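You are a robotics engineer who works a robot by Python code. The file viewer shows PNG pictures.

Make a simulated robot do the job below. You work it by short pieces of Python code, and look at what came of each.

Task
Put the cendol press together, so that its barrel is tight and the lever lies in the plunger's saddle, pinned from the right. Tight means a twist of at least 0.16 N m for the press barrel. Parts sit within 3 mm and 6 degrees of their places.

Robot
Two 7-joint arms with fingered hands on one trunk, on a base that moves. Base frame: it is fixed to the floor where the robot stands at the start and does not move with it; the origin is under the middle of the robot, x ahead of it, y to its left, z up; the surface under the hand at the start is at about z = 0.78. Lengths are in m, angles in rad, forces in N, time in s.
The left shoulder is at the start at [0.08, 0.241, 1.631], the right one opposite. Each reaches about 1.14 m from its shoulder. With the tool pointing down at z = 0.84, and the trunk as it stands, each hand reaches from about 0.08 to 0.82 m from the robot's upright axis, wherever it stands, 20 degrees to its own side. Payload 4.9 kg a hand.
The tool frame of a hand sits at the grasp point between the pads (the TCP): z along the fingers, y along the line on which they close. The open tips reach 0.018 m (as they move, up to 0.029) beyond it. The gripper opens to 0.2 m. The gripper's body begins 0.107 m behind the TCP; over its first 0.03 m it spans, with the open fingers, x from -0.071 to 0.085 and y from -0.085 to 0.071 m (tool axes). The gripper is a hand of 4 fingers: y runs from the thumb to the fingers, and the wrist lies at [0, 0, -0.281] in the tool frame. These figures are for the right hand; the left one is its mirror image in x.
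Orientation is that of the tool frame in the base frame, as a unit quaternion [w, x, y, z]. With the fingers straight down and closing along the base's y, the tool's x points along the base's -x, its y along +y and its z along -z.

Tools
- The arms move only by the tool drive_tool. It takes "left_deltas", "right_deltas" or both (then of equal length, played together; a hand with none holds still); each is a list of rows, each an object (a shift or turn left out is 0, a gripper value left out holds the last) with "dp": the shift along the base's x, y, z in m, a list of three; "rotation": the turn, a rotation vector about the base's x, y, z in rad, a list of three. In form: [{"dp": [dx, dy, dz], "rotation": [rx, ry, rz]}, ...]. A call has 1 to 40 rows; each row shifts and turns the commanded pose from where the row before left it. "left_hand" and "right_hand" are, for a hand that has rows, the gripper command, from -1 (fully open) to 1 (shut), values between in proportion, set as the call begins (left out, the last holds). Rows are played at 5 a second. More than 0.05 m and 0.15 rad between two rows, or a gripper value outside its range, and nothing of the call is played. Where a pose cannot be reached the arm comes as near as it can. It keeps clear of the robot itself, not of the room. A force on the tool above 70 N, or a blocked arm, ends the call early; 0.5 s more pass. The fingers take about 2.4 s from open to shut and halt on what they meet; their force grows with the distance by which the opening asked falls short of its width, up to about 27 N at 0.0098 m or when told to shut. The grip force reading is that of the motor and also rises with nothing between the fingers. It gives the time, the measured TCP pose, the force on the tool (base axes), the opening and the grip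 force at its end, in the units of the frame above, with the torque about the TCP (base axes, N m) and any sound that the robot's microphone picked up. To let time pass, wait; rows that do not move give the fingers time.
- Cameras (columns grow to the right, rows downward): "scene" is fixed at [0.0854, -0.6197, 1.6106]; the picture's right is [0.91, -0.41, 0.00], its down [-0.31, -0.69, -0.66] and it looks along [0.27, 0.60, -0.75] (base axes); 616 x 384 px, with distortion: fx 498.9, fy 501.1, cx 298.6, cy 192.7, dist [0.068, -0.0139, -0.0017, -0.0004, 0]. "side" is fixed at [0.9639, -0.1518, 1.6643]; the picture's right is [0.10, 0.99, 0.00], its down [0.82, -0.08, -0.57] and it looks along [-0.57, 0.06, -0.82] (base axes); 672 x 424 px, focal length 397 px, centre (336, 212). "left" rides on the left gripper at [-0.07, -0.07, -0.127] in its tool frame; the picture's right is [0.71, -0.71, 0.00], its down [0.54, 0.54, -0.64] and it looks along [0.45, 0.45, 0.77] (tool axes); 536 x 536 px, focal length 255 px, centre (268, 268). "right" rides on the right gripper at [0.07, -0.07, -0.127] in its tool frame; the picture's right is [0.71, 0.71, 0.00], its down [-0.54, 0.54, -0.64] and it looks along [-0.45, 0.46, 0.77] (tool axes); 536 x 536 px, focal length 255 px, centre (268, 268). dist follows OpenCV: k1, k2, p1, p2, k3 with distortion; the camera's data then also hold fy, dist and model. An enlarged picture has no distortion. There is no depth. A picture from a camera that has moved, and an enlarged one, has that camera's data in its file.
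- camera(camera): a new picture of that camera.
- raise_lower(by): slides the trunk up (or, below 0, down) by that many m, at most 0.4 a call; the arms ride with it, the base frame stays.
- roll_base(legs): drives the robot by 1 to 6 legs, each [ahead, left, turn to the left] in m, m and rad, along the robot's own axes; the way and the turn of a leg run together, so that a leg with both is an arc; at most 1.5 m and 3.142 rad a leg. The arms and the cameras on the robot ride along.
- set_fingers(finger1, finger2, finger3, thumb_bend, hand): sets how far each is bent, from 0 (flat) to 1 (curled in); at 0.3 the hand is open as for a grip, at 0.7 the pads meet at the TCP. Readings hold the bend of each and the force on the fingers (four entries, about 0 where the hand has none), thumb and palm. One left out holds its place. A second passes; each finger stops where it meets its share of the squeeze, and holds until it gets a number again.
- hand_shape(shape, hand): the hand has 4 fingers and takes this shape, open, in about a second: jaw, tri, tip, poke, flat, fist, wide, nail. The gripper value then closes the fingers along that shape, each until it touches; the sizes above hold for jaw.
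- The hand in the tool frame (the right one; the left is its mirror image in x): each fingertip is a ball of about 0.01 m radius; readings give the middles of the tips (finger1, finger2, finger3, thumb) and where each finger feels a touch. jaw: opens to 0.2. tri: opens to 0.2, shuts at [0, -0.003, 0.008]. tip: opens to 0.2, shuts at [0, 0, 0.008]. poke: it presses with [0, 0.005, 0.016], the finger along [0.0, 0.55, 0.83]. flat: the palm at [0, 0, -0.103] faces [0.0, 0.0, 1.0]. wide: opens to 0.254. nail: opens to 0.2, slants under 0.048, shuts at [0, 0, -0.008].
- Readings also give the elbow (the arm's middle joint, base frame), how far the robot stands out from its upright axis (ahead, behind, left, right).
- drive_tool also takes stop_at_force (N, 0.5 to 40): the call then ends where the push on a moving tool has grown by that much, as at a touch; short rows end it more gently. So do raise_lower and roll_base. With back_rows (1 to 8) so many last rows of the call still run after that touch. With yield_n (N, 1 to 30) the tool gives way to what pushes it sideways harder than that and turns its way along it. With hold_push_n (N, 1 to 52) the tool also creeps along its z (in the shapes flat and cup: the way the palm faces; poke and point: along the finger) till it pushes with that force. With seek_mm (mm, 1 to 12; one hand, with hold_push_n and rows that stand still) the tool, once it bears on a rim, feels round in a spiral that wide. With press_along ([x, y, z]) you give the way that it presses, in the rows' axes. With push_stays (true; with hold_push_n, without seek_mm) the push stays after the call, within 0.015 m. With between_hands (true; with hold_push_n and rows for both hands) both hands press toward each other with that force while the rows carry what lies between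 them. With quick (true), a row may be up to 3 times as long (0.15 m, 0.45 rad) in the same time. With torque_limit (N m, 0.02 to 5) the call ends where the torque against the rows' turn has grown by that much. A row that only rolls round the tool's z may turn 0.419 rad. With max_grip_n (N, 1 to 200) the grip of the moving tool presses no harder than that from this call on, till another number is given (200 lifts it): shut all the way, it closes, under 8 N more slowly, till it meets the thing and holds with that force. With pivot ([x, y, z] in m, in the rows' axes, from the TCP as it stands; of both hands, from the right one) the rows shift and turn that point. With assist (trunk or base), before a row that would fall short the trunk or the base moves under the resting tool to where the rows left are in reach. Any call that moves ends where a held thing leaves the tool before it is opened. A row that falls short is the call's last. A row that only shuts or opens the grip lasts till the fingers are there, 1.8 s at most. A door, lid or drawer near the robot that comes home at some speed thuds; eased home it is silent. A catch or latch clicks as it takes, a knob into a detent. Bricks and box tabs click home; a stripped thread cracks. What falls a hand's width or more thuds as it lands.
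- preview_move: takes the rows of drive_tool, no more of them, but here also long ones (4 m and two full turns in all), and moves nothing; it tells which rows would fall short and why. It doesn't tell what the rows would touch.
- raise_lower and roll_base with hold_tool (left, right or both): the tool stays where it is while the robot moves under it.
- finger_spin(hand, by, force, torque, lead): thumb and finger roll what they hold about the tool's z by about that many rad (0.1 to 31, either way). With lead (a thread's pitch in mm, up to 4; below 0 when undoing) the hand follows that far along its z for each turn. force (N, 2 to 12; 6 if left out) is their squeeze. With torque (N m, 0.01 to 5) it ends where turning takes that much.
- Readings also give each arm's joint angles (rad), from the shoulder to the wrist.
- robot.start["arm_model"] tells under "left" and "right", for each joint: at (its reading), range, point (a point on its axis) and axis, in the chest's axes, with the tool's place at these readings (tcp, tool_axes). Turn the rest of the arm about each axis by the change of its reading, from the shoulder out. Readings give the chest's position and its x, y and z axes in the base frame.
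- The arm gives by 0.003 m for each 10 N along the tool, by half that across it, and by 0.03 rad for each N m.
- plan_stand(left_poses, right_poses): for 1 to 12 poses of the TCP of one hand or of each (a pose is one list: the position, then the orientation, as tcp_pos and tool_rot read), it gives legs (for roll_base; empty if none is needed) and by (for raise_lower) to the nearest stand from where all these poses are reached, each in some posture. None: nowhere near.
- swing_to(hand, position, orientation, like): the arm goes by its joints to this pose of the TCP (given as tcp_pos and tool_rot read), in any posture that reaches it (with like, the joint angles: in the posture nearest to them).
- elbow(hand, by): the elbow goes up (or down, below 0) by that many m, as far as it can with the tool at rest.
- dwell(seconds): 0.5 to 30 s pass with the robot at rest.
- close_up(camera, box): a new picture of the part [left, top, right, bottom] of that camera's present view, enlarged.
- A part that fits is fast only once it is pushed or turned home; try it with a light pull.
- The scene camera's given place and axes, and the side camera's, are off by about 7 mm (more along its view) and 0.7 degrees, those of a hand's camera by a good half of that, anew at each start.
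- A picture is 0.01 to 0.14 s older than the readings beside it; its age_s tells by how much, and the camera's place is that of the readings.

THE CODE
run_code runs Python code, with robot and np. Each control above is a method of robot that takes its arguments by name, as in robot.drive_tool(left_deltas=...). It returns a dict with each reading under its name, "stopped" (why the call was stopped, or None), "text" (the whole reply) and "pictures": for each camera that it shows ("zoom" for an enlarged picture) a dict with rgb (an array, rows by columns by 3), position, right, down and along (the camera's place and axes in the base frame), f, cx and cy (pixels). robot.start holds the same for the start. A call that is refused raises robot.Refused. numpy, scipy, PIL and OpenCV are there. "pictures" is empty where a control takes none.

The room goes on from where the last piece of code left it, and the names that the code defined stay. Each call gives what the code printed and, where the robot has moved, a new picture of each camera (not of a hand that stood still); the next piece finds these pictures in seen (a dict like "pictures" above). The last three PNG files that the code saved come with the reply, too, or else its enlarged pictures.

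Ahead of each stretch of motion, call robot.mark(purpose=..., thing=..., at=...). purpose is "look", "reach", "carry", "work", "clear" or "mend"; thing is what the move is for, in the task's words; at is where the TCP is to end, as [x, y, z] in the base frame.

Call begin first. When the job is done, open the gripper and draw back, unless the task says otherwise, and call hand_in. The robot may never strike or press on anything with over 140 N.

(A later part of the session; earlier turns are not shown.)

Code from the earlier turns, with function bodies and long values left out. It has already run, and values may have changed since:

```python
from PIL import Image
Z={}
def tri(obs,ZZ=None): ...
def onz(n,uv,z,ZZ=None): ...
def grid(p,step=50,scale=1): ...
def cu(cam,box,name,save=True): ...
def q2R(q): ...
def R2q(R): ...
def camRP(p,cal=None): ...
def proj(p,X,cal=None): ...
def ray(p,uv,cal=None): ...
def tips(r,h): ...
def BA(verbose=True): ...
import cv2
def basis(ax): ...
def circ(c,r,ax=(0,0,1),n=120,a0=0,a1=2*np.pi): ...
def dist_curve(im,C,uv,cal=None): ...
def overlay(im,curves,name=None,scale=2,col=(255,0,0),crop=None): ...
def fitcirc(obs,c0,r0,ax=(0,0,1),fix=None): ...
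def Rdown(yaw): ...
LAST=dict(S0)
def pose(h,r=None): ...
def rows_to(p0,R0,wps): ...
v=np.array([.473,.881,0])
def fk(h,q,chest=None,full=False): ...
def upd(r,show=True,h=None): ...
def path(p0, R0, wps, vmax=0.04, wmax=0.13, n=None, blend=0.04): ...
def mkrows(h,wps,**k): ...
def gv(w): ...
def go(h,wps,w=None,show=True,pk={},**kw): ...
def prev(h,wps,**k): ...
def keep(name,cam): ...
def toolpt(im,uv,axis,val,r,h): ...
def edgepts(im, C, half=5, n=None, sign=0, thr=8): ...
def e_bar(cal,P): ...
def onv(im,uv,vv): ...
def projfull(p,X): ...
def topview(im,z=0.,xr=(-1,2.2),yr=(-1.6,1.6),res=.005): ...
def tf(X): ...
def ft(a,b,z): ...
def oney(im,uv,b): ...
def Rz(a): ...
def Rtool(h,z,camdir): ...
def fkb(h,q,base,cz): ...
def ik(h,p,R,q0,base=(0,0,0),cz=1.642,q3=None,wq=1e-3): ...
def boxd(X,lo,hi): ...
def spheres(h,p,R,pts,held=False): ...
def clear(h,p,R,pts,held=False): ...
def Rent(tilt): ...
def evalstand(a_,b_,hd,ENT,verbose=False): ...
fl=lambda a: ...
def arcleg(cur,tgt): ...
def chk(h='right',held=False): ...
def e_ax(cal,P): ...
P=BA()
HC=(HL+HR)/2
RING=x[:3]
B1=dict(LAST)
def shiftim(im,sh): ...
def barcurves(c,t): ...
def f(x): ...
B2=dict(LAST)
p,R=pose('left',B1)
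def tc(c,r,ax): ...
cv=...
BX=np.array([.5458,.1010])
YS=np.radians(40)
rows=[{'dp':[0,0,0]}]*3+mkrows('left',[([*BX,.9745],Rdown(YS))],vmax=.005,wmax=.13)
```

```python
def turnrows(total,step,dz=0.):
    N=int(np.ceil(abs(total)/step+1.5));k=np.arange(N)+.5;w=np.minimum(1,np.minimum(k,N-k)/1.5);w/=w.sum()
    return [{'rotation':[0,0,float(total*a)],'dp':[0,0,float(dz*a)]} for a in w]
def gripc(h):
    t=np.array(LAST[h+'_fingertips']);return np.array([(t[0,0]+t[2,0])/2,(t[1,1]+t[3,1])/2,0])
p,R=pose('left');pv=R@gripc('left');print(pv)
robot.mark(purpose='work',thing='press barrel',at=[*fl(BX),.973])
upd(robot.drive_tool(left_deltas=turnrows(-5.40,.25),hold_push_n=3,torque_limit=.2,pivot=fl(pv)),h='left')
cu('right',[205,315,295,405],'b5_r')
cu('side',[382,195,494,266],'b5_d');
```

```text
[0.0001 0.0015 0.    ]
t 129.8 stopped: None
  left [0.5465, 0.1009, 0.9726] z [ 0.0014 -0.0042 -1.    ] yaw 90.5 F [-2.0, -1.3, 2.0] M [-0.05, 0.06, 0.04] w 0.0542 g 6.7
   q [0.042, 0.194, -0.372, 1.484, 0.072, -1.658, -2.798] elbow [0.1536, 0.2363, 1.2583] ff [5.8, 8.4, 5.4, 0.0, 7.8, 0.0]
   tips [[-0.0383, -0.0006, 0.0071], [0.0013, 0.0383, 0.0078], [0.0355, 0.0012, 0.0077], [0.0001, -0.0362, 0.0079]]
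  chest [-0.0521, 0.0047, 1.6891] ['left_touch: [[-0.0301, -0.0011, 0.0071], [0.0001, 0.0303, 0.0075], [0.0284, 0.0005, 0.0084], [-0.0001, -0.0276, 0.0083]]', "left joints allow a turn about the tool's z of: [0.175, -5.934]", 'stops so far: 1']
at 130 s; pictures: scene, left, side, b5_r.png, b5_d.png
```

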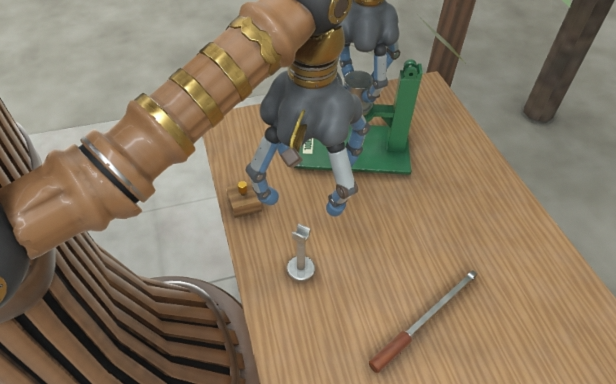

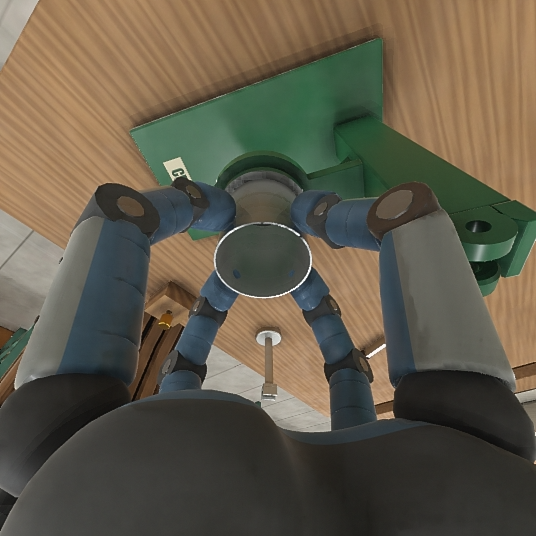

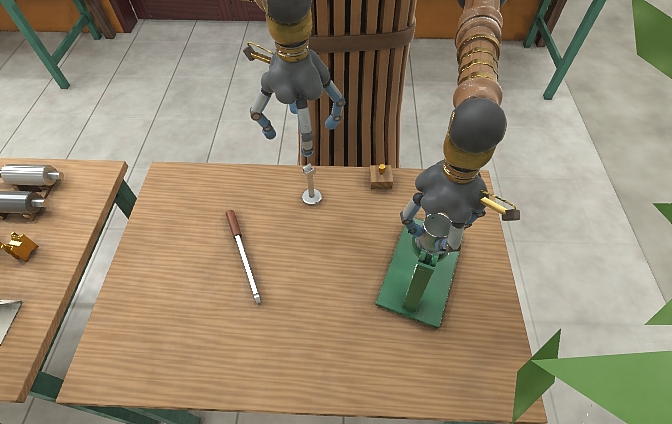

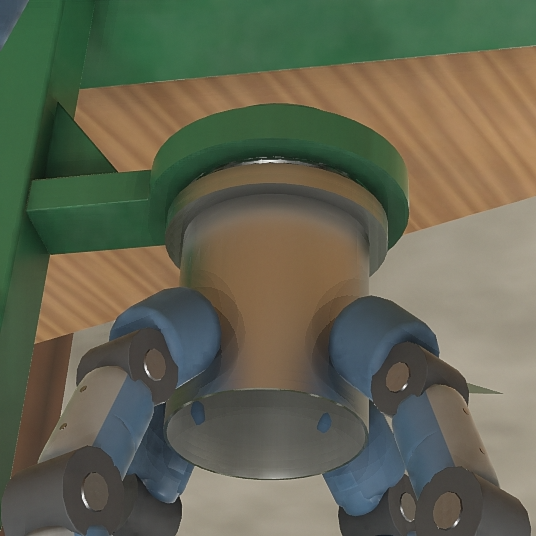

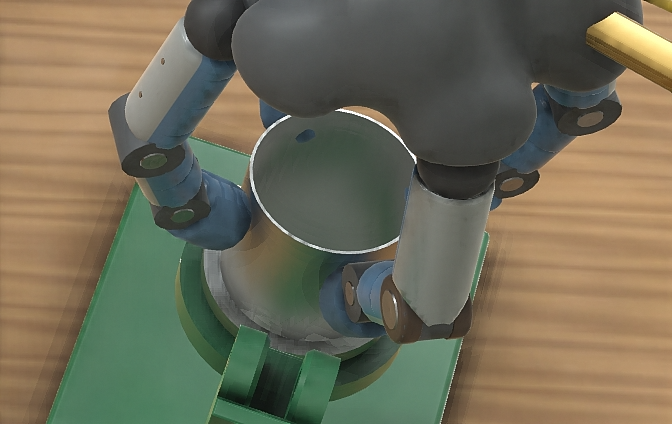

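```python
cu('left',[430,180,536,300],'b5_fork');B5=dict(LAST)
def yaw(h):
    R=pose(h)[1];return np.arctan2(-R[0,1],R[1,1])
def rewind(zg,total=5.40):
    p,R=pose('left');up=.981-p[2];d=np.array([BX[0]+.0003-p[0],BX[1]-p[1]])
    rows=[{'dp':[0,0,0]}]*2+[{'dp':[d[0]/2,d[1]/2,up/2]},{'dp':[d[0]/2,d[1]/2,up/2],'rotation':[0,0,.1]}]+[{'rotation':[0,0,.25]}]
    mid=total-.1-.25-.25-.12-.03;n=int(np.ceil(mid/.4))
    rows+=[{'rotation':[0,0,mid/n]}]*n+[{'rotation':[0,0,.25]},{'rotation':[0,0,.12],'dp':[0,0,(zg-.981)/2]},{'rotation':[0,0,.03],'dp':[0,0,(zg-.981)/2]}]
    rows=[{k:fl(v_) for k,v_ in r.items()} for r in rows]
    return upd(robot.drive_tool(left_deltas=rows,left_hand=gv(.071)),h='left')
def regrip(zg):
    p,R=pose('left');d=np.array([BX[0]+.0003,BX[1],zg])-p
    if np.linalg.norm(d)<.0012: d*=0
    return upd(robot.drive_tool(left_deltas=[{'dp':fl(d)}]+[{'dp':[0,0,0]}]*4,left_hand=1,max_grip_n=7),h='left')
robot.mark(purpose='work',thing='press barrel',at=[*fl(BX),.971])
rewind(.9735)
if not LAST['stopped']:
    regrip(.9735)
    cu('right',[205,315,295,405],'b6_r')
    ff=LAST['left_finger forces']
    if min(ff[0],ff[1],ff[2],ff[4])>3:
        pv=pose('left')[1]@gripc('left');print(pv)
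        upd(robot.drive_tool(left_deltas=turnrows(-5.40,.25),hold_push_n=2,torque_limit=.2,pivot=fl(pv)),h='left')
        cu('right',[205,315,295,405],'b7_r')
```

```text
t 135.1 stopped: None
  left [0.5461, 0.1013, 0.9727] z [-0.0031 -0.0033 -1.    ] yaw 40.1 F [0.0, -0.2, -0.2] M [0.01, -0.03, 0.01] w 0.0705 g 0.1
   q [-0.391, 0.187, 0.15, 1.48, -0.024, -1.667, 2.519] elbow [0.1424, 0.205, 1.2588] ff [0.0, 0.0, 0.1, 0.0, 0.0, 0.0]
   tips [[-0.0451, -0.0002, 0.0071], [0.0011, 0.0447, 0.0091], [0.045, -0.0001, 0.0082], [-0.0003, -0.0445, 0.008]]
  chest [-0.0517, 0.0048, 1.6891] ["left joints allow a turn about the tool's z of: [5.585, -0.524]", 'stops so far: 1']
t 136.8 stopped: None
  left [0.546, 0.1012, 0.9726] z [-0.0056 -0.0021 -1.    ] yaw 40.0 F [0.7, -0.7, 0.3] M [0.0, 0.04, 0.03] w 0.0562 g 6.8
   q [-0.391, 0.187, 0.15, 1.48, -0.024, -1.667, 2.517] elbow [0.1397, 0.2059, 1.2591] ff [4.9, 6.5, 5.8, 0.0, 6.1, 0.0]
   tips [[-0.0372, -0.0006, 0.0067], [0.0002, 0.0382, 0.0079], [0.0363, -0.0006, 0.0079], [0.0001, -0.0364, 0.0077]]
  chest [-0.0516, 0.0047, 1.6891] ['left_mean force: [-0.36, 0.02, 0.33]', 'left_touch: [[-0.0302, -0.0003, 0.007], [-0.0013, 0.0311, 0.0071], [0.0302, 0.0007, 0.0076], [0.0005, -0.0285, 0.0078]]', 'right_mean force: [0.12, 0.24, 0.01]', "left joints allow a turn about the tool's z of: [5.585, -0.524]", 'stops so far: 1']
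[-0.0002  0.001  -0.    ]
t 142.0 stopped: None
  left [0.5453, 0.102, 0.9709] z [-0.0028 -0.0028 -1.    ] yaw 90.3 F [-0.9, -0.5, 2.2] M [0.02, 0.03, 0.03] w 0.057 g 6.8
   q [0.054, 0.194, -0.386, 1.478, 0.077, -1.656, -2.8] elbow [0.1539, 0.2362, 1.2578] ff [5.4, 6.9, 5.8, 0.0, 6.2, 0.0]
   tips [[-0.0368, -0.0005, 0.008], [0.0002, 0.0382, 0.0079], [0.0363, -0.0006, 0.0079], [-0.0003, -0.0364, 0.007]]
  chest [-0.0518, 0.0047, 1.6891] ['left_touch: [[-0.0303, -0.0005, 0.0081], [-0.0011, 0.0309, 0.008], [0.0295, 0.0016, 0.0082], [0.0009, -0.0291, 0.0067]]', "left joints allow a turn about the tool's z of: [0.175, -5.934]", 'stops so far: 1']
at 142 s; pictures: scene, side, b5_fork.png, b6_r.png, b7_r.png
```

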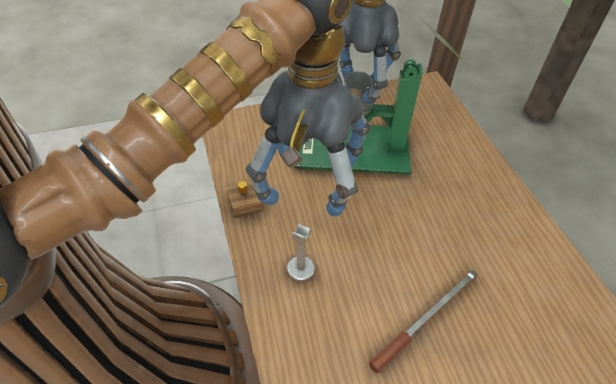

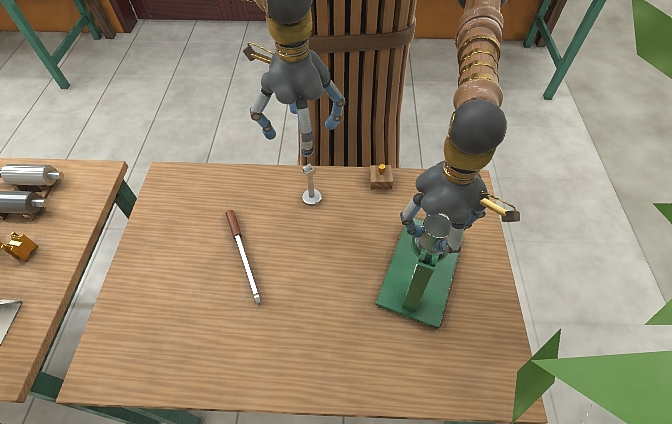

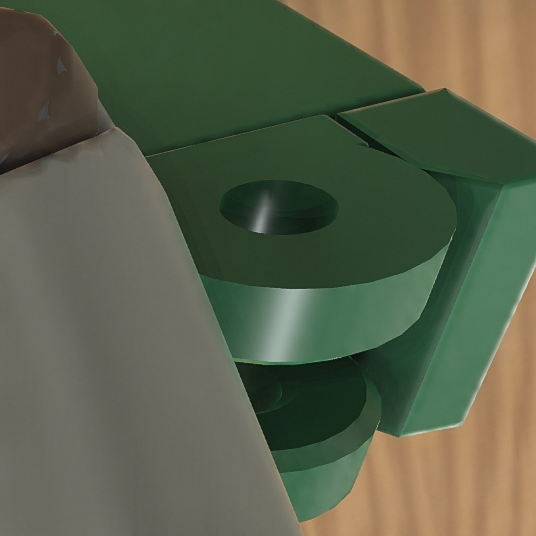

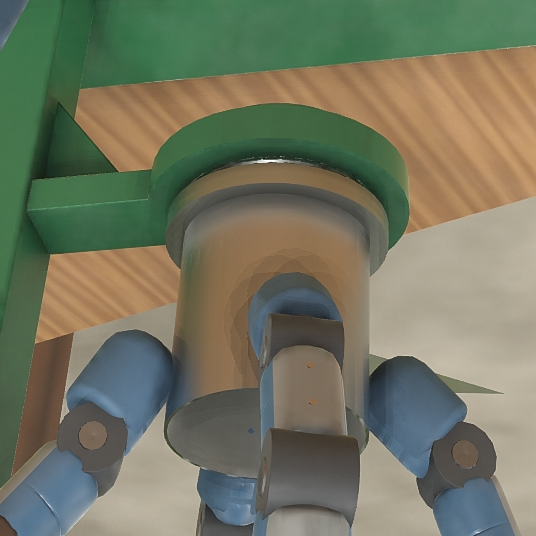

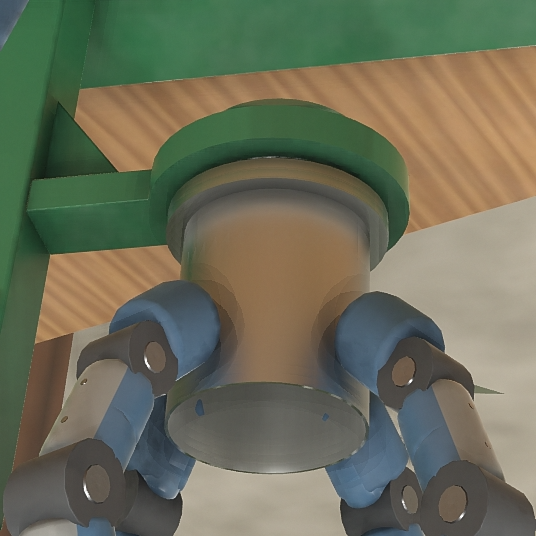

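```python
def gapfit(im,show=None,z0=.977):
    # ring edges fix the picture's offset, then the barrel's height is fitted on its rim and flange
    def arc(c,r,half):
        o=Z[im]['position'];a=np.arctan2(o[1]-c[1],o[0]-c[0]);t=a+np.linspace(-half,half,25)
        return np.stack([c[0]+r*np.cos(t),c[1]+r*np.sin(t),np.full(25,c[2])],1)
    from scipy.ndimage import map_coordinates,gaussian_filter
    G=gaussian_filter(Z[im]['rgb'].astype(float),(.8,.8,0));out={}
    for nm,r,zs,half in [('ring',.0426,np.arange(.890,.912,.0001),.9),('flange',.0357,np.arange(.902,.925,.0001),.8),('rim',.0299,np.arange(.968,.988,.0001),.7)]:
        pr=[]
        for z in zs:
            q=proj(im,arc([RING[0],RING[1],z],r,half))-.5
            pr.append(np.stack([map_coordinates(G[...,c],[q[:,1],q[:,0]],order=1) for c in range(3)],1))
        g=np.linalg.norm(np.gradient(np.array(pr),axis=0),axis=2).mean(1)
        pk=[(round(float(zs[i]),4),round(float(g[i]),2)) for i in range(1,len(zs)-1) if g[i]>g[i-1] and g[i]>=g[i+1] and g[i]>.3*g.max()]
        print(im,nm,pk)
for im in ['b2_r','b3_r','b5_r','b7_r']: gapfit(im)
```

```text
b2_r ring [(0.8961, 7.89)]
b2_r flange [(0.9111, 9.11), (0.9122, 9.01), (0.9131, 7.89), (0.9139, 7.45), (0.9212, 4.62)]
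b2_r rim [(0.9823, 6.21)]
b3_r ring [(0.8962, 8.04), (0.8964, 7.98)]
b3_r flange [(0.9112, 8.74), (0.9123, 8.91), (0.9132, 7.53), (0.914, 6.98), (0.9213, 4.92)]
b3_r rim [(0.9825, 4.16)]
b5_r ring [(0.8958, 6.72)]
b5_r flange [(0.9115, 8.9), (0.9124, 7.83), (0.9195, 3.63)]
b5_r rim [(0.9804, 3.51), (0.9809, 5.46)]
b7_r ring [(0.8939, 2.89), (0.8942, 2.87), (0.8948, 2.16), (0.8957, 4.54), (0.896, 4.33), (0.8965, 3.72), (0.9084, 1.58)]
b7_r flange [(0.9088, 1.97), (0.9104, 5.67), (0.9179, 3.07)]
b7_r rim [(0.9788, 5.62)]
at 142 s; pictures: none, as the robot has not moved
```

```python
robot.mark(purpose='work',thing='press barrel',at=[*fl(BX),.97])
rewind(.9725)
if not LAST['stopped']:
    regrip(.9725)
    ff=LAST['left_finger forces']
    if min(ff[0],ff[1],ff[2],ff[4])>3:
        pv=pose('left')[1]@gripc('left');print(pv)
        st_=np.array([.08,.2]+[.25]*13+[.2,.16]+[.12]*12+[.07]);st_*=5.4/st_.sum()
        upd(robot.drive_tool(left_deltas=[{'rotation':[0,0,-float(a)]} for a in st_],hold_push_n=2,torque_limit=.11,pivot=fl(pv)),h='left')
        cu('right',[205,315,295,405],'b8_r');gapfit('b8_r')
```

```text
t 147.3 stopped: None
  left [0.5472, 0.1005, 0.9732] z [-0.0075 -0.0027 -1.    ] yaw 39.6 F [0.3, -0.3, -0.6] M [0.02, 0.01, -0.02] w 0.072 g 0.0
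   q [-0.387, 0.192, 0.147, 1.471, -0.024, -1.663, 2.51] elbow [0.149, 0.2078, 1.2589] ff [0.1, 0.1, 0.1, 0.0, 0.0, 0.0]
   tips [[-0.0449, -0.0001, 0.0077], [0.0001, 0.0458, 0.0077], [0.0451, 0.0, 0.008], [0.0004, -0.0456, 0.0084]]
  chest [-0.0515, 0.0047, 1.6891] ["left joints allow a turn about the tool's z of: [5.585, -0.524]", 'stops so far: 1']
t 148.8 stopped: None
  left [0.5451, 0.1007, 0.9705] z [-0.0075 -0.0027 -1.    ] yaw 39.8 F [-0.6, 0.6, -0.4] M [-0.02, 0.07, -0.03] w 0.0582 g 7.1
   q [-0.387, 0.188, 0.147, 1.473, -0.024, -1.663, 2.515] elbow [0.1454, 0.2069, 1.2604] ff [5.5, 6.7, 6.6, 0.0, 4.6, 0.1]
   tips [[-0.0369, -0.0007, 0.0076], [-0.0002, 0.0368, 0.0086], [0.0378, -0.0007, 0.0083], [-0.0004, -0.0366, 0.0063]]
  chest [-0.0516, 0.0048, 1.6891] ['left_mean force: [-0.35, 0.19, 0.57]', 'left_touch: [[-0.0291, 0.0005, 0.0075], [-0.0002, 0.0305, 0.0083], [0.0301, -0.0004, 0.0077], [-0.0011, -0.0297, 0.0068]]', 'right_mean force: [-0.06, -0.01, -0.25]', "left joints allow a turn about the tool's z of: [5.585, -0.524]", 'stops so far: 1']
[-0.0004 -0.0002  0.    ]
t 155.2 stopped: None
  left [0.5452, 0.1027, 0.9696] z [-0.0057 -0.     -1.    ] yaw 90.3 F [0.7, 0.0, 2.3] M [-0.05, -0.01, 0.03] w 0.0579 g 6.9
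   q [0.058, 0.199, -0.393, 1.468, 0.079, -1.653, -2.794] elbow [0.154, 0.2367, 1.2607] ff [5.8, 6.7, 6.4, 0.0, 5.2, 0.0]
   tips [[-0.0367, 0.0001, 0.0074], [0.0001, 0.0375, 0.0077], [0.0365, -0.0002, 0.0079], [-0.0003, -0.0362, 0.0067]]
  chest [-0.0519, 0.0048, 1.6891] ['left_touch: [[-0.0283, 0.0006, 0.0068], [0.0002, 0.0301, 0.0077], [0.0303, -0.0016, 0.0077], [-0.0004, -0.0292, 0.0073]]', "left joints allow a turn about the tool's z of: [0.175, -5.934]", 'stops so far: 1']
b8_r ring [(0.8922, 2.93), (0.8932, 1.83), (0.8935, 1.52), (0.8939, 1.3), (0.8943, 1.33), (0.8959, 3.86), (0.9082, 1.4)]
b8_r flange [(0.9035, 1.34), (0.9075, 1.69), (0.909, 2.77), (0.9109, 1.26), (0.914, 1.46), (0.9161, 1.88), (0.9174, 0.9), (0.9178, 0.92), (0.9183, 0.93), (0.9187, 0.91), (0.9191, 0.86), (0.9199, 1.35), (0.921, 1.03), (0.9213, 1.04), (0.9215, 1.0), (0.9219, 1.03), (0.9232, 1.22), (0.9234, 1.2), (0.9243, 1.11), (0.9246, 1.12)]
b8_r rim [(0.9768, 4.72), (0.9773, 6.28)]
at 155 s; pictures: scene, side, b8_r.png
```

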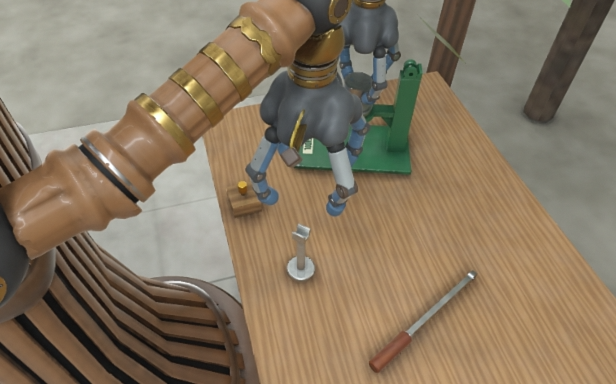

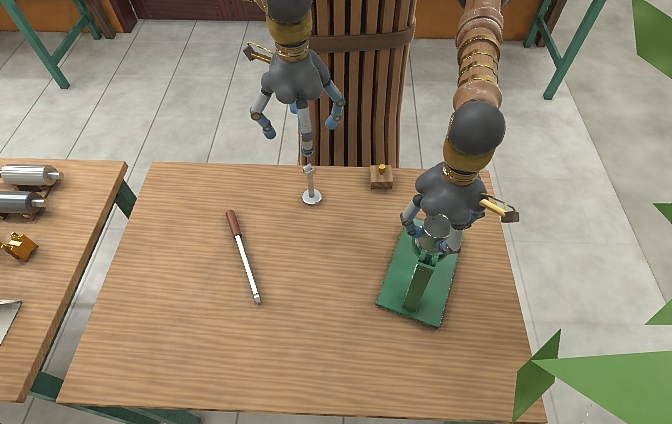

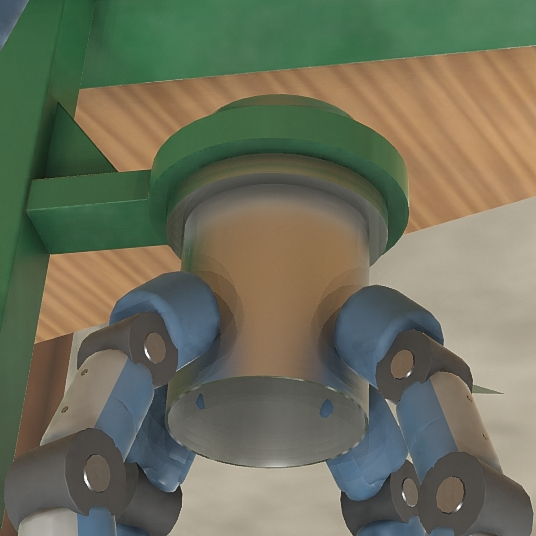

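```python
robot.mark(purpose='work',thing='press barrel',at=[*fl(BX),.97])
rewind(.971,4.62)
if not LAST['stopped']:
    regrip(.971)
    ff=LAST['left_finger forces'];Q0=LAST['left_joint angles'][6];Y4=yaw('left')
    if min(ff[0],ff[1],ff[2],ff[4])>3:
        pv=pose('left')[1]@gripc('left');print(pv)
        st_=np.array([.08,.15,.15,.15,.15,.12,.12,.1]+[.08]*32)
        upd(robot.drive_tool(left_deltas=[{'rotation':[0,0,-float(a)]} for a in st_],hold_push_n=2,torque_limit=.11,pivot=fl(pv)),h='left')
        print('turned',np.degrees(yaw('left')-Y4))
        cu('right',[205,315,295,405],'b9_r');gapfit('b9_r')
```

```text
t 160.1 stopped: None
  left [0.5473, 0.1004, 0.9695] z [ 0.002  -0.0001 -1.    ] yaw -4.9 F [-0.5, -0.5, -0.2] M [-0.01, 0.0, 0.0] w 0.0712 g 0.0
   q [-0.323, 0.185, 0.063, 1.47, -0.01, -1.653, 1.752] elbow [0.1456, 0.2115, 1.2571] ff [0.1, 0.0, 0.0, 0.0, 0.0, 0.1]
   tips [[-0.0447, -0.0001, 0.0075], [0.0004, 0.0454, 0.0077], [0.0453, -0.0006, 0.0084], [0.0001, -0.045, 0.0079]]
  chest [-0.0516, 0.0047, 1.6891] ["left joints allow a turn about the tool's z of: [4.887, -1.222]", 'stops so far: 1']
t 161.3 stopped: None
  left [0.5468, 0.1004, 0.9708] z [ 0.002  -0.0001 -1.    ] yaw -5.0 F [-0.7, 1.9, -0.3] M [0.01, 0.0, 0.02] w 0.0548 g 7.2
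   q [-0.321, 0.182, 0.063, 1.478, -0.01, -1.656, 1.749] elbow [0.1414, 0.21, 1.2566] ff [5.3, 6.2, 6.3, 0.0, 4.8, 0.1]
   tips [[-0.0365, 0.0003, 0.0085], [0.0003, 0.0369, 0.0085], [0.0375, 0.0003, 0.0079], [-0.0004, -0.0359, 0.0083]]
  chest [-0.0514, 0.0049, 1.6891] ['left_mean force: [-0.35, 0.52, 0.44]', 'left_touch: [[-0.0299, 0.0005, 0.0076], [-0.0008, 0.0294, 0.0083], [0.0299, -0.0009, 0.0086], [0.0001, -0.0289, 0.0074]]', 'right_mean force: [-0.12, -0.12, 0.01]', "left joints allow a turn about the tool's z of: [4.887, -1.222]", 'stops so far: 1']
[-0.0005  0.0005 -0.    ]
t 167.2 stopped: stopped in row 27 (left hand): the torque grew by the amount asked; the commanded pose is now the measured one
  left [0.5449, 0.1007, 0.9695] z [-0.0032  0.0032 -1.    ] yaw -143.5 F [0.9, 1.0, 0.0] M [0.05, -0.02, -0.02] w 0.0548 g 7.0
   q [-0.127, 0.182, -0.169, 1.478, 0.028, -1.656, -0.63] elbow [0.145, 0.2271, 1.2577] ff [6.2, 7.2, 7.4, 0.0, 6.7, 0.1]
   tips [[-0.0368, -0.0003, 0.0078], [-0.0001, 0.0369, 0.0081], [0.0375, 0.0003, 0.0079], [-0.0004, -0.0359, 0.0083]]
  chest [-0.0512, 0.005, 1.6891] ['left_touch: [[-0.0296, 0.0002, 0.008], [-0.0011, 0.0304, 0.008], [0.0299, -0.0009, 0.0076], [-0.0003, -0.0289, 0.0082]]', "left joints allow a turn about the tool's z of: [2.443, -3.665]", 'stops so far: 1', 'stopped in row 27 (left hand): the torque grew by the amount asked; the commanded pose is now the measured one']
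turned -138.48488830519761
b9_r ring [(0.8915, 2.58), (0.8932, 1.14), (0.8936, 1.04), (0.8939, 1.03), (0.8959, 3.14), (0.8966, 2.82), (0.9082, 1.13)]
b9_r flange [(0.9035, 1.2), (0.9047, 0.48), (0.905, 0.47), (0.907, 0.94), (0.9072, 0.95), (0.9082, 1.29), (0.91, 1.04), (0.9103, 1.06), (0.9106, 1.04), (0.9135, 1.31), (0.9153, 1.4), (0.9155, 1.39), (0.917, 0.85), (0.9173, 0.87), (0.9184, 0.8), (0.9193, 1.31), (0.9201, 0.96), (0.9205, 1.02), (0.9213, 0.96), (0.9222, 1.12), (0.9225, 1.1), (0.9232, 1.01), (0.9237, 1.07), (0.924, 1.03)]
b9_r rim [(0.9765, 4.5), (0.986, 2.0)]
at 167 s; pictures: scene, left, side, b9_r.png
```

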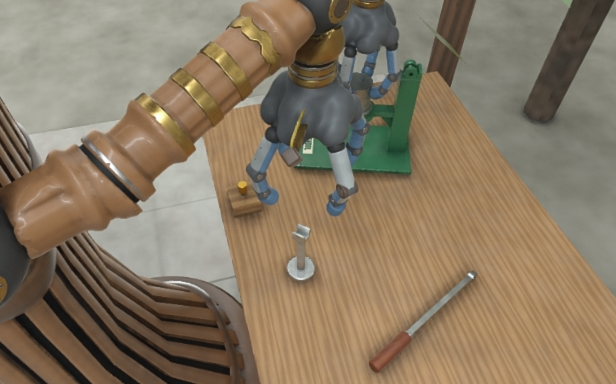

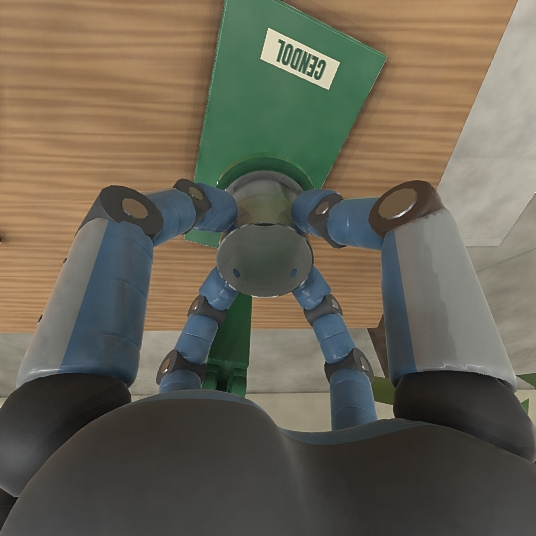

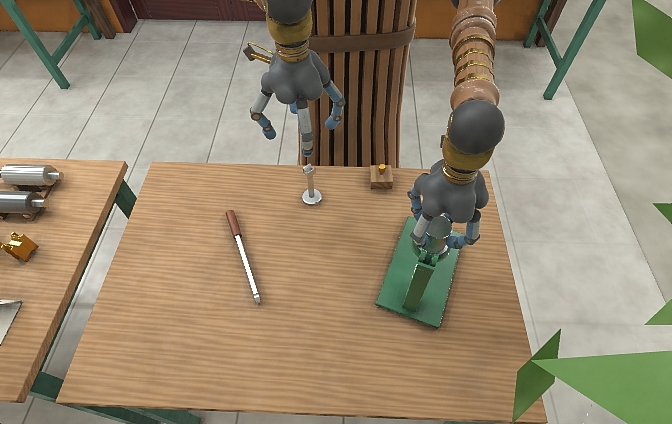

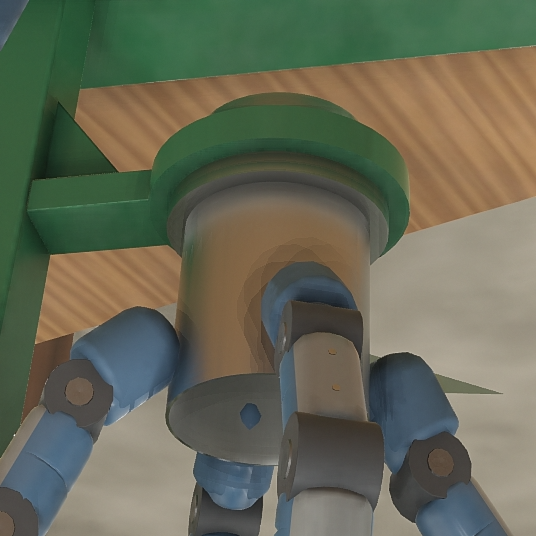

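```python
robot.mark(purpose='work',thing='press barrel',at=fl(pose('left')[0]))
cu('left',[185,160,345,320],'b10_l');Y5=yaw('left')
upd(robot.drive_tool(left_deltas=[{'rotation':[0,0,-.02]}]*25,torque_limit=.25),h='left')
print('turned',np.degrees(yaw('left')-Y5))
cu('right',[205,315,295,405],'b10_r')
cu('left',[185,160,345,320],'b11_l');
```

```text
t 170.3 stopped: stopped in row 7 (left hand): the torque grew by the amount asked; the commanded pose is now the measured one
  left [0.5448, 0.1008, 0.9697] z [ 0.  0. -1.] yaw -149.7 F [1.6, 0.7, -0.6] M [0.0, -0.01, 0.22] w 0.054 g 6.8
   q [-0.119, 0.182, -0.18, 1.48, 0.031, -1.655, -0.738] elbow [0.1454, 0.2225, 1.2568] ff [6.2, 7.4, 7.1, 0.0, 6.7, 0.1]
   tips [[-0.0368, -0.0003, 0.0078], [-0.0001, 0.0369, 0.0081], [0.0375, 0.0003, 0.0079], [-0.0004, -0.0359, 0.0083]]
  chest [-0.0515, 0.0048, 1.6891] ['left_touch: [[-0.0288, 0.0002, 0.0083], [-0.0013, 0.0298, 0.008], [0.03, 0.0, 0.0077], [-0.0001, -0.0294, 0.0078]]', "left joints allow a turn about the tool's z of: [2.269, -3.84]", 'stops so far: 1', 'stopped in row 7 (left hand): the torque grew by the amount asked; the commanded pose is now the measured one']
turned -6.202350792227217
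at 170 s; pictures: scene, left, side, b10_l.png, b10_r.png, b11_l.png
```

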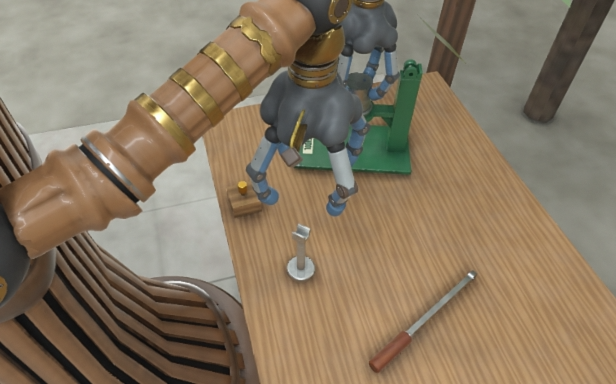

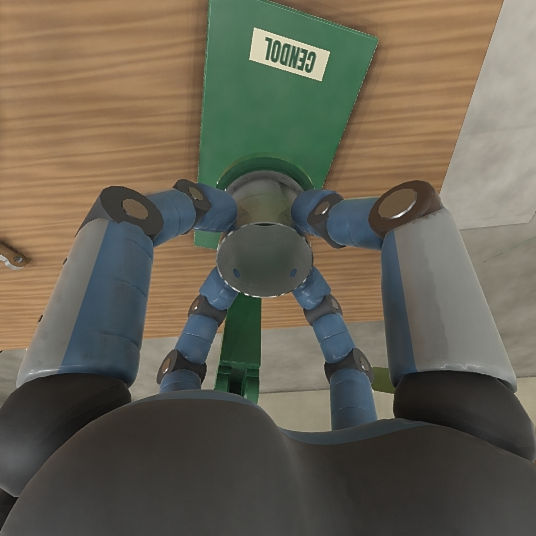

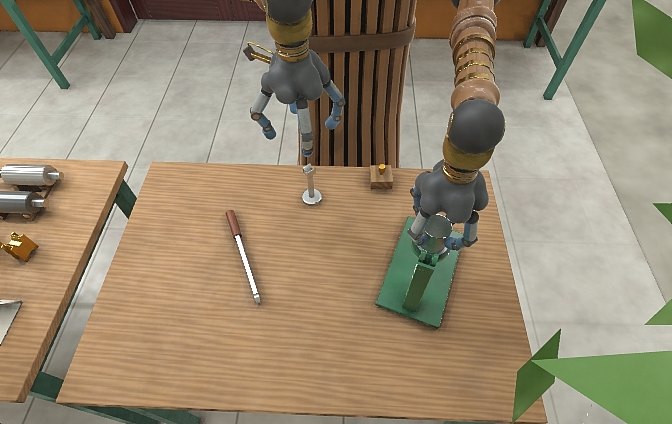

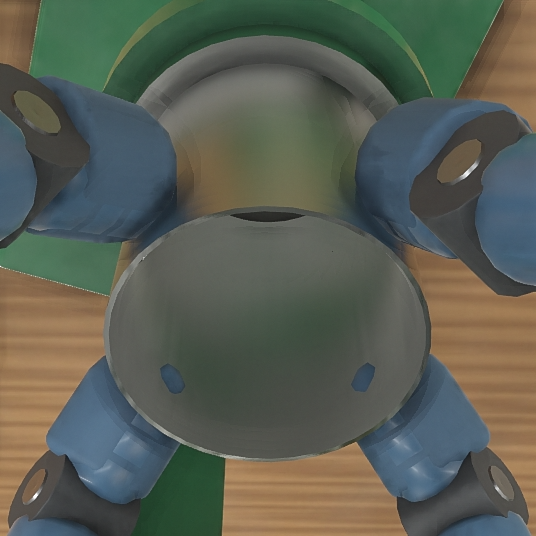

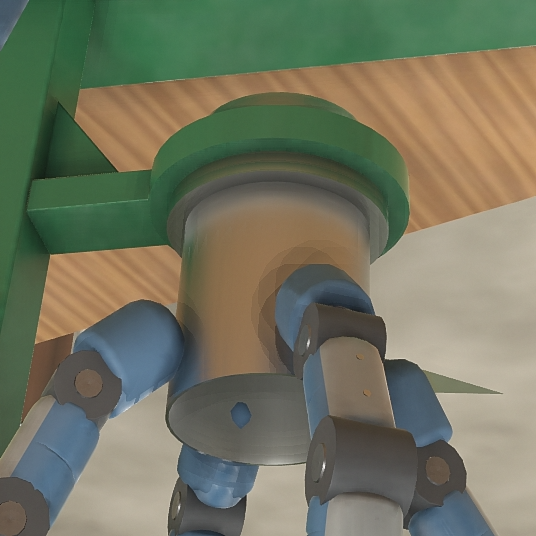

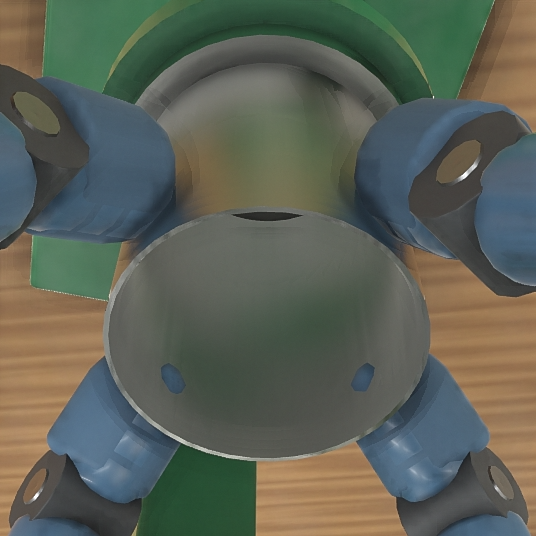

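```python
r=upd(robot.dwell(seconds=.5),h='left')
B11=dict(LAST)
# plunger from the right camera's views
def sadfit(views,z=.9112):
    return [[onz(im,uv,z) for uv in L] for im,L in views]
for L in sadfit([('r4_pl',[(285,45),(452,198),(313,417),(156,285)]),('r5_pl',[(190,194),(306,267),(222,400),(114,320)]),('b1_pl',[(229,283),(361,323),(319,446),(192,407)])]):
    L=np.array(L);d=(L[0]-L[1])+(L[3]-L[2]);print(L.mean(0),np.degrees(np.arctan2(d[1],d[0])),np.linalg.norm(L[0]-L[1]),np.linalg.norm(L[1]-L[2]))
print(np.mean([P['sad%d'%i] for i in (1,2,3,4)],0))
print('disc',fitcirc([('s_pl',[(222,283),(392,283),(305,360)]),('d_pl',[(277,277),(394,275),(335,322)]),('b1_pl',[(149,175),(378,175),(265,54)])],[.303,-.153,.79],.026))
print('holeL',tri([('b5_fork',(279,207)),('b3_fork',(120,164))]),tri([('b5_fork',(279,207)),('b3_fork',(120,164)),('l4_fork',(342,222)),('l_fork',(134,259))]))
```

```text
t 170.9 stopped: None
  left [0.5448, 0.1008, 0.9697] z [ 0.  0. -1.] yaw -149.7 F [-0.9, 0.8, -0.5] M [-0.01, 0.01, 0.15] w 0.054 g 6.8
   q [-0.119, 0.182, -0.18, 1.48, 0.031, -1.655, -0.738] elbow [0.1454, 0.2225, 1.2568] ff [6.1, 7.4, 7.0, 0.1, 6.7, 0.0]
   tips [[-0.0368, -0.0003, 0.0078], [-0.0001, 0.0369, 0.0081], [0.0375, 0.0003, 0.0079], [-0.0004, -0.0359, 0.0083]]
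  chest [-0.0515, 0.0049, 1.6891] ['left_mean force: [-0.15, 0.9, 0.23]', 'left_touch: [[-0.0291, 0.0005, 0.0078], [-0.0012, 0.0306, 0.0082], [0.0298, -0.0004, 0.0084], [0.0007, -0.0294, 0.0081]]', 'right_mean force: [0.19, -0.1, 0.23]', 'stops so far: 1']
[ 0.3038 -0.154   0.9112] -53.89531286269499 0.023545927883521726 0.022896366971984022
[ 0.3028 -0.1547  0.9112] -52.757253921266404 0.023071221665260235 0.02421929404516181
[ 0.3024 -0.1546  0.9112] -53.80253875098774 0.023714682352906195 0.022791165770204107
[ 0.3045 -0.154   0.9108]
disc (array([ 0.3033, -0.1538,  0.7923,  0.027 ]), np.float64(2.1))
holeL (array([0.6405, 0.0679, 1.008 ]), array([0.0001, 0.0001])) (array([0.6406, 0.0679, 1.0083]), array([0.0002, 0.0002, 0.0003, 0.0002]))
at 171 s; pictures: scene, side
```

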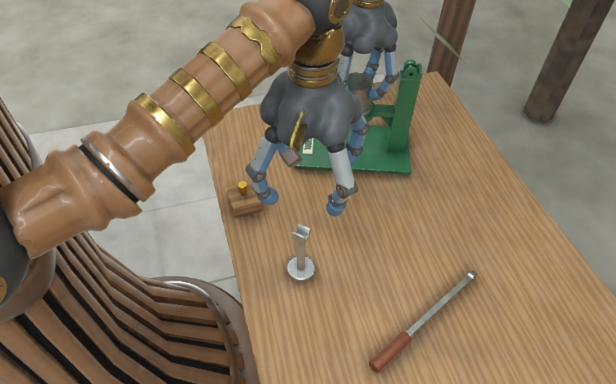

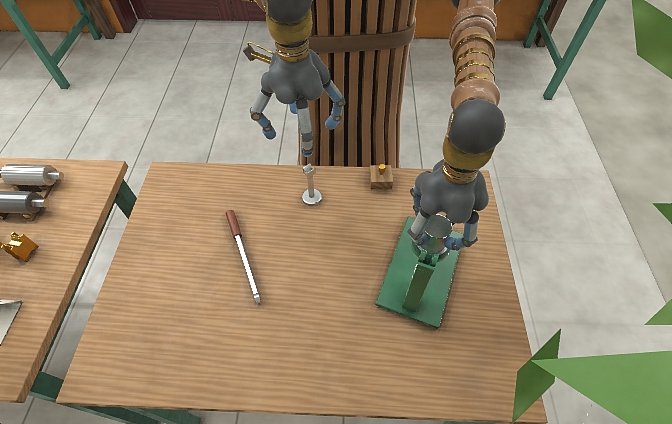

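```python
Y5=yaw('left')
upd(robot.drive_tool(left_deltas=[{'rotation':[0,0,-.012]}]*5,torque_limit=.16),h='left')
print('turned',np.degrees(yaw('left')-Y5))
def bright(im,g=.5,crop=None,scale=2):
    I=Z[im]['rgb'].astype(float)/255
    if crop: I=I[crop[1]:crop[3],crop[0]:crop[2]]
    return cv2.resize((np.clip(I**g,0,1)*255).astype(np.uint8),None,fx=scale,fy=scale,interpolation=cv2.INTER_CUBIC)
cu('left',[190,330,280,420],'b12_fork',save=False)
Image.fromarray(np.hstack([bright('b1_fork',.45,scale=1.4),bright('b3_fork',.45,scale=1.4)])).save('o1.png')
Image.fromarray(np.hstack([bright('b12_fork',.5,scale=1.4),bright('l5_fr',.5,crop=(390,30,524,164),scale=5.6)[:750]])).save('o2.png')
```

```text
t 172.7 stopped: None
  left [0.5447, 0.1008, 0.9695] z [ 0.  0. -1.] yaw -152.7 F [0.6, 2.4, 1.5] M [0.02, 0.0, 0.23] w 0.0541 g 6.3
   q [-0.113, 0.18, -0.183, 1.48, 0.033, -1.653, -0.792] elbow [0.1454, 0.2225, 1.2568] ff [6.3, 7.3, 7.8, 0.0, 6.9, 0.0]
   tips [[-0.0364, -0.0005, 0.0082], [0.0002, 0.0363, 0.0076], [0.0375, 0.0003, 0.0079], [-0.0004, -0.0359, 0.0083]]
  chest [-0.0517, 0.0051, 1.6892] ['left_touch: [[-0.0293, 0.0, 0.0085], [-0.0002, 0.0303, 0.0085], [0.03, -0.0006, 0.0081], [-0.0004, -0.029, 0.0077]]', "left joints allow a turn about the tool's z of: [2.269, -3.84]", 'stops so far: 1']
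turned -2.974473377822539
at 173 s; pictures: scene, left, side, o1.png, o2.png
```

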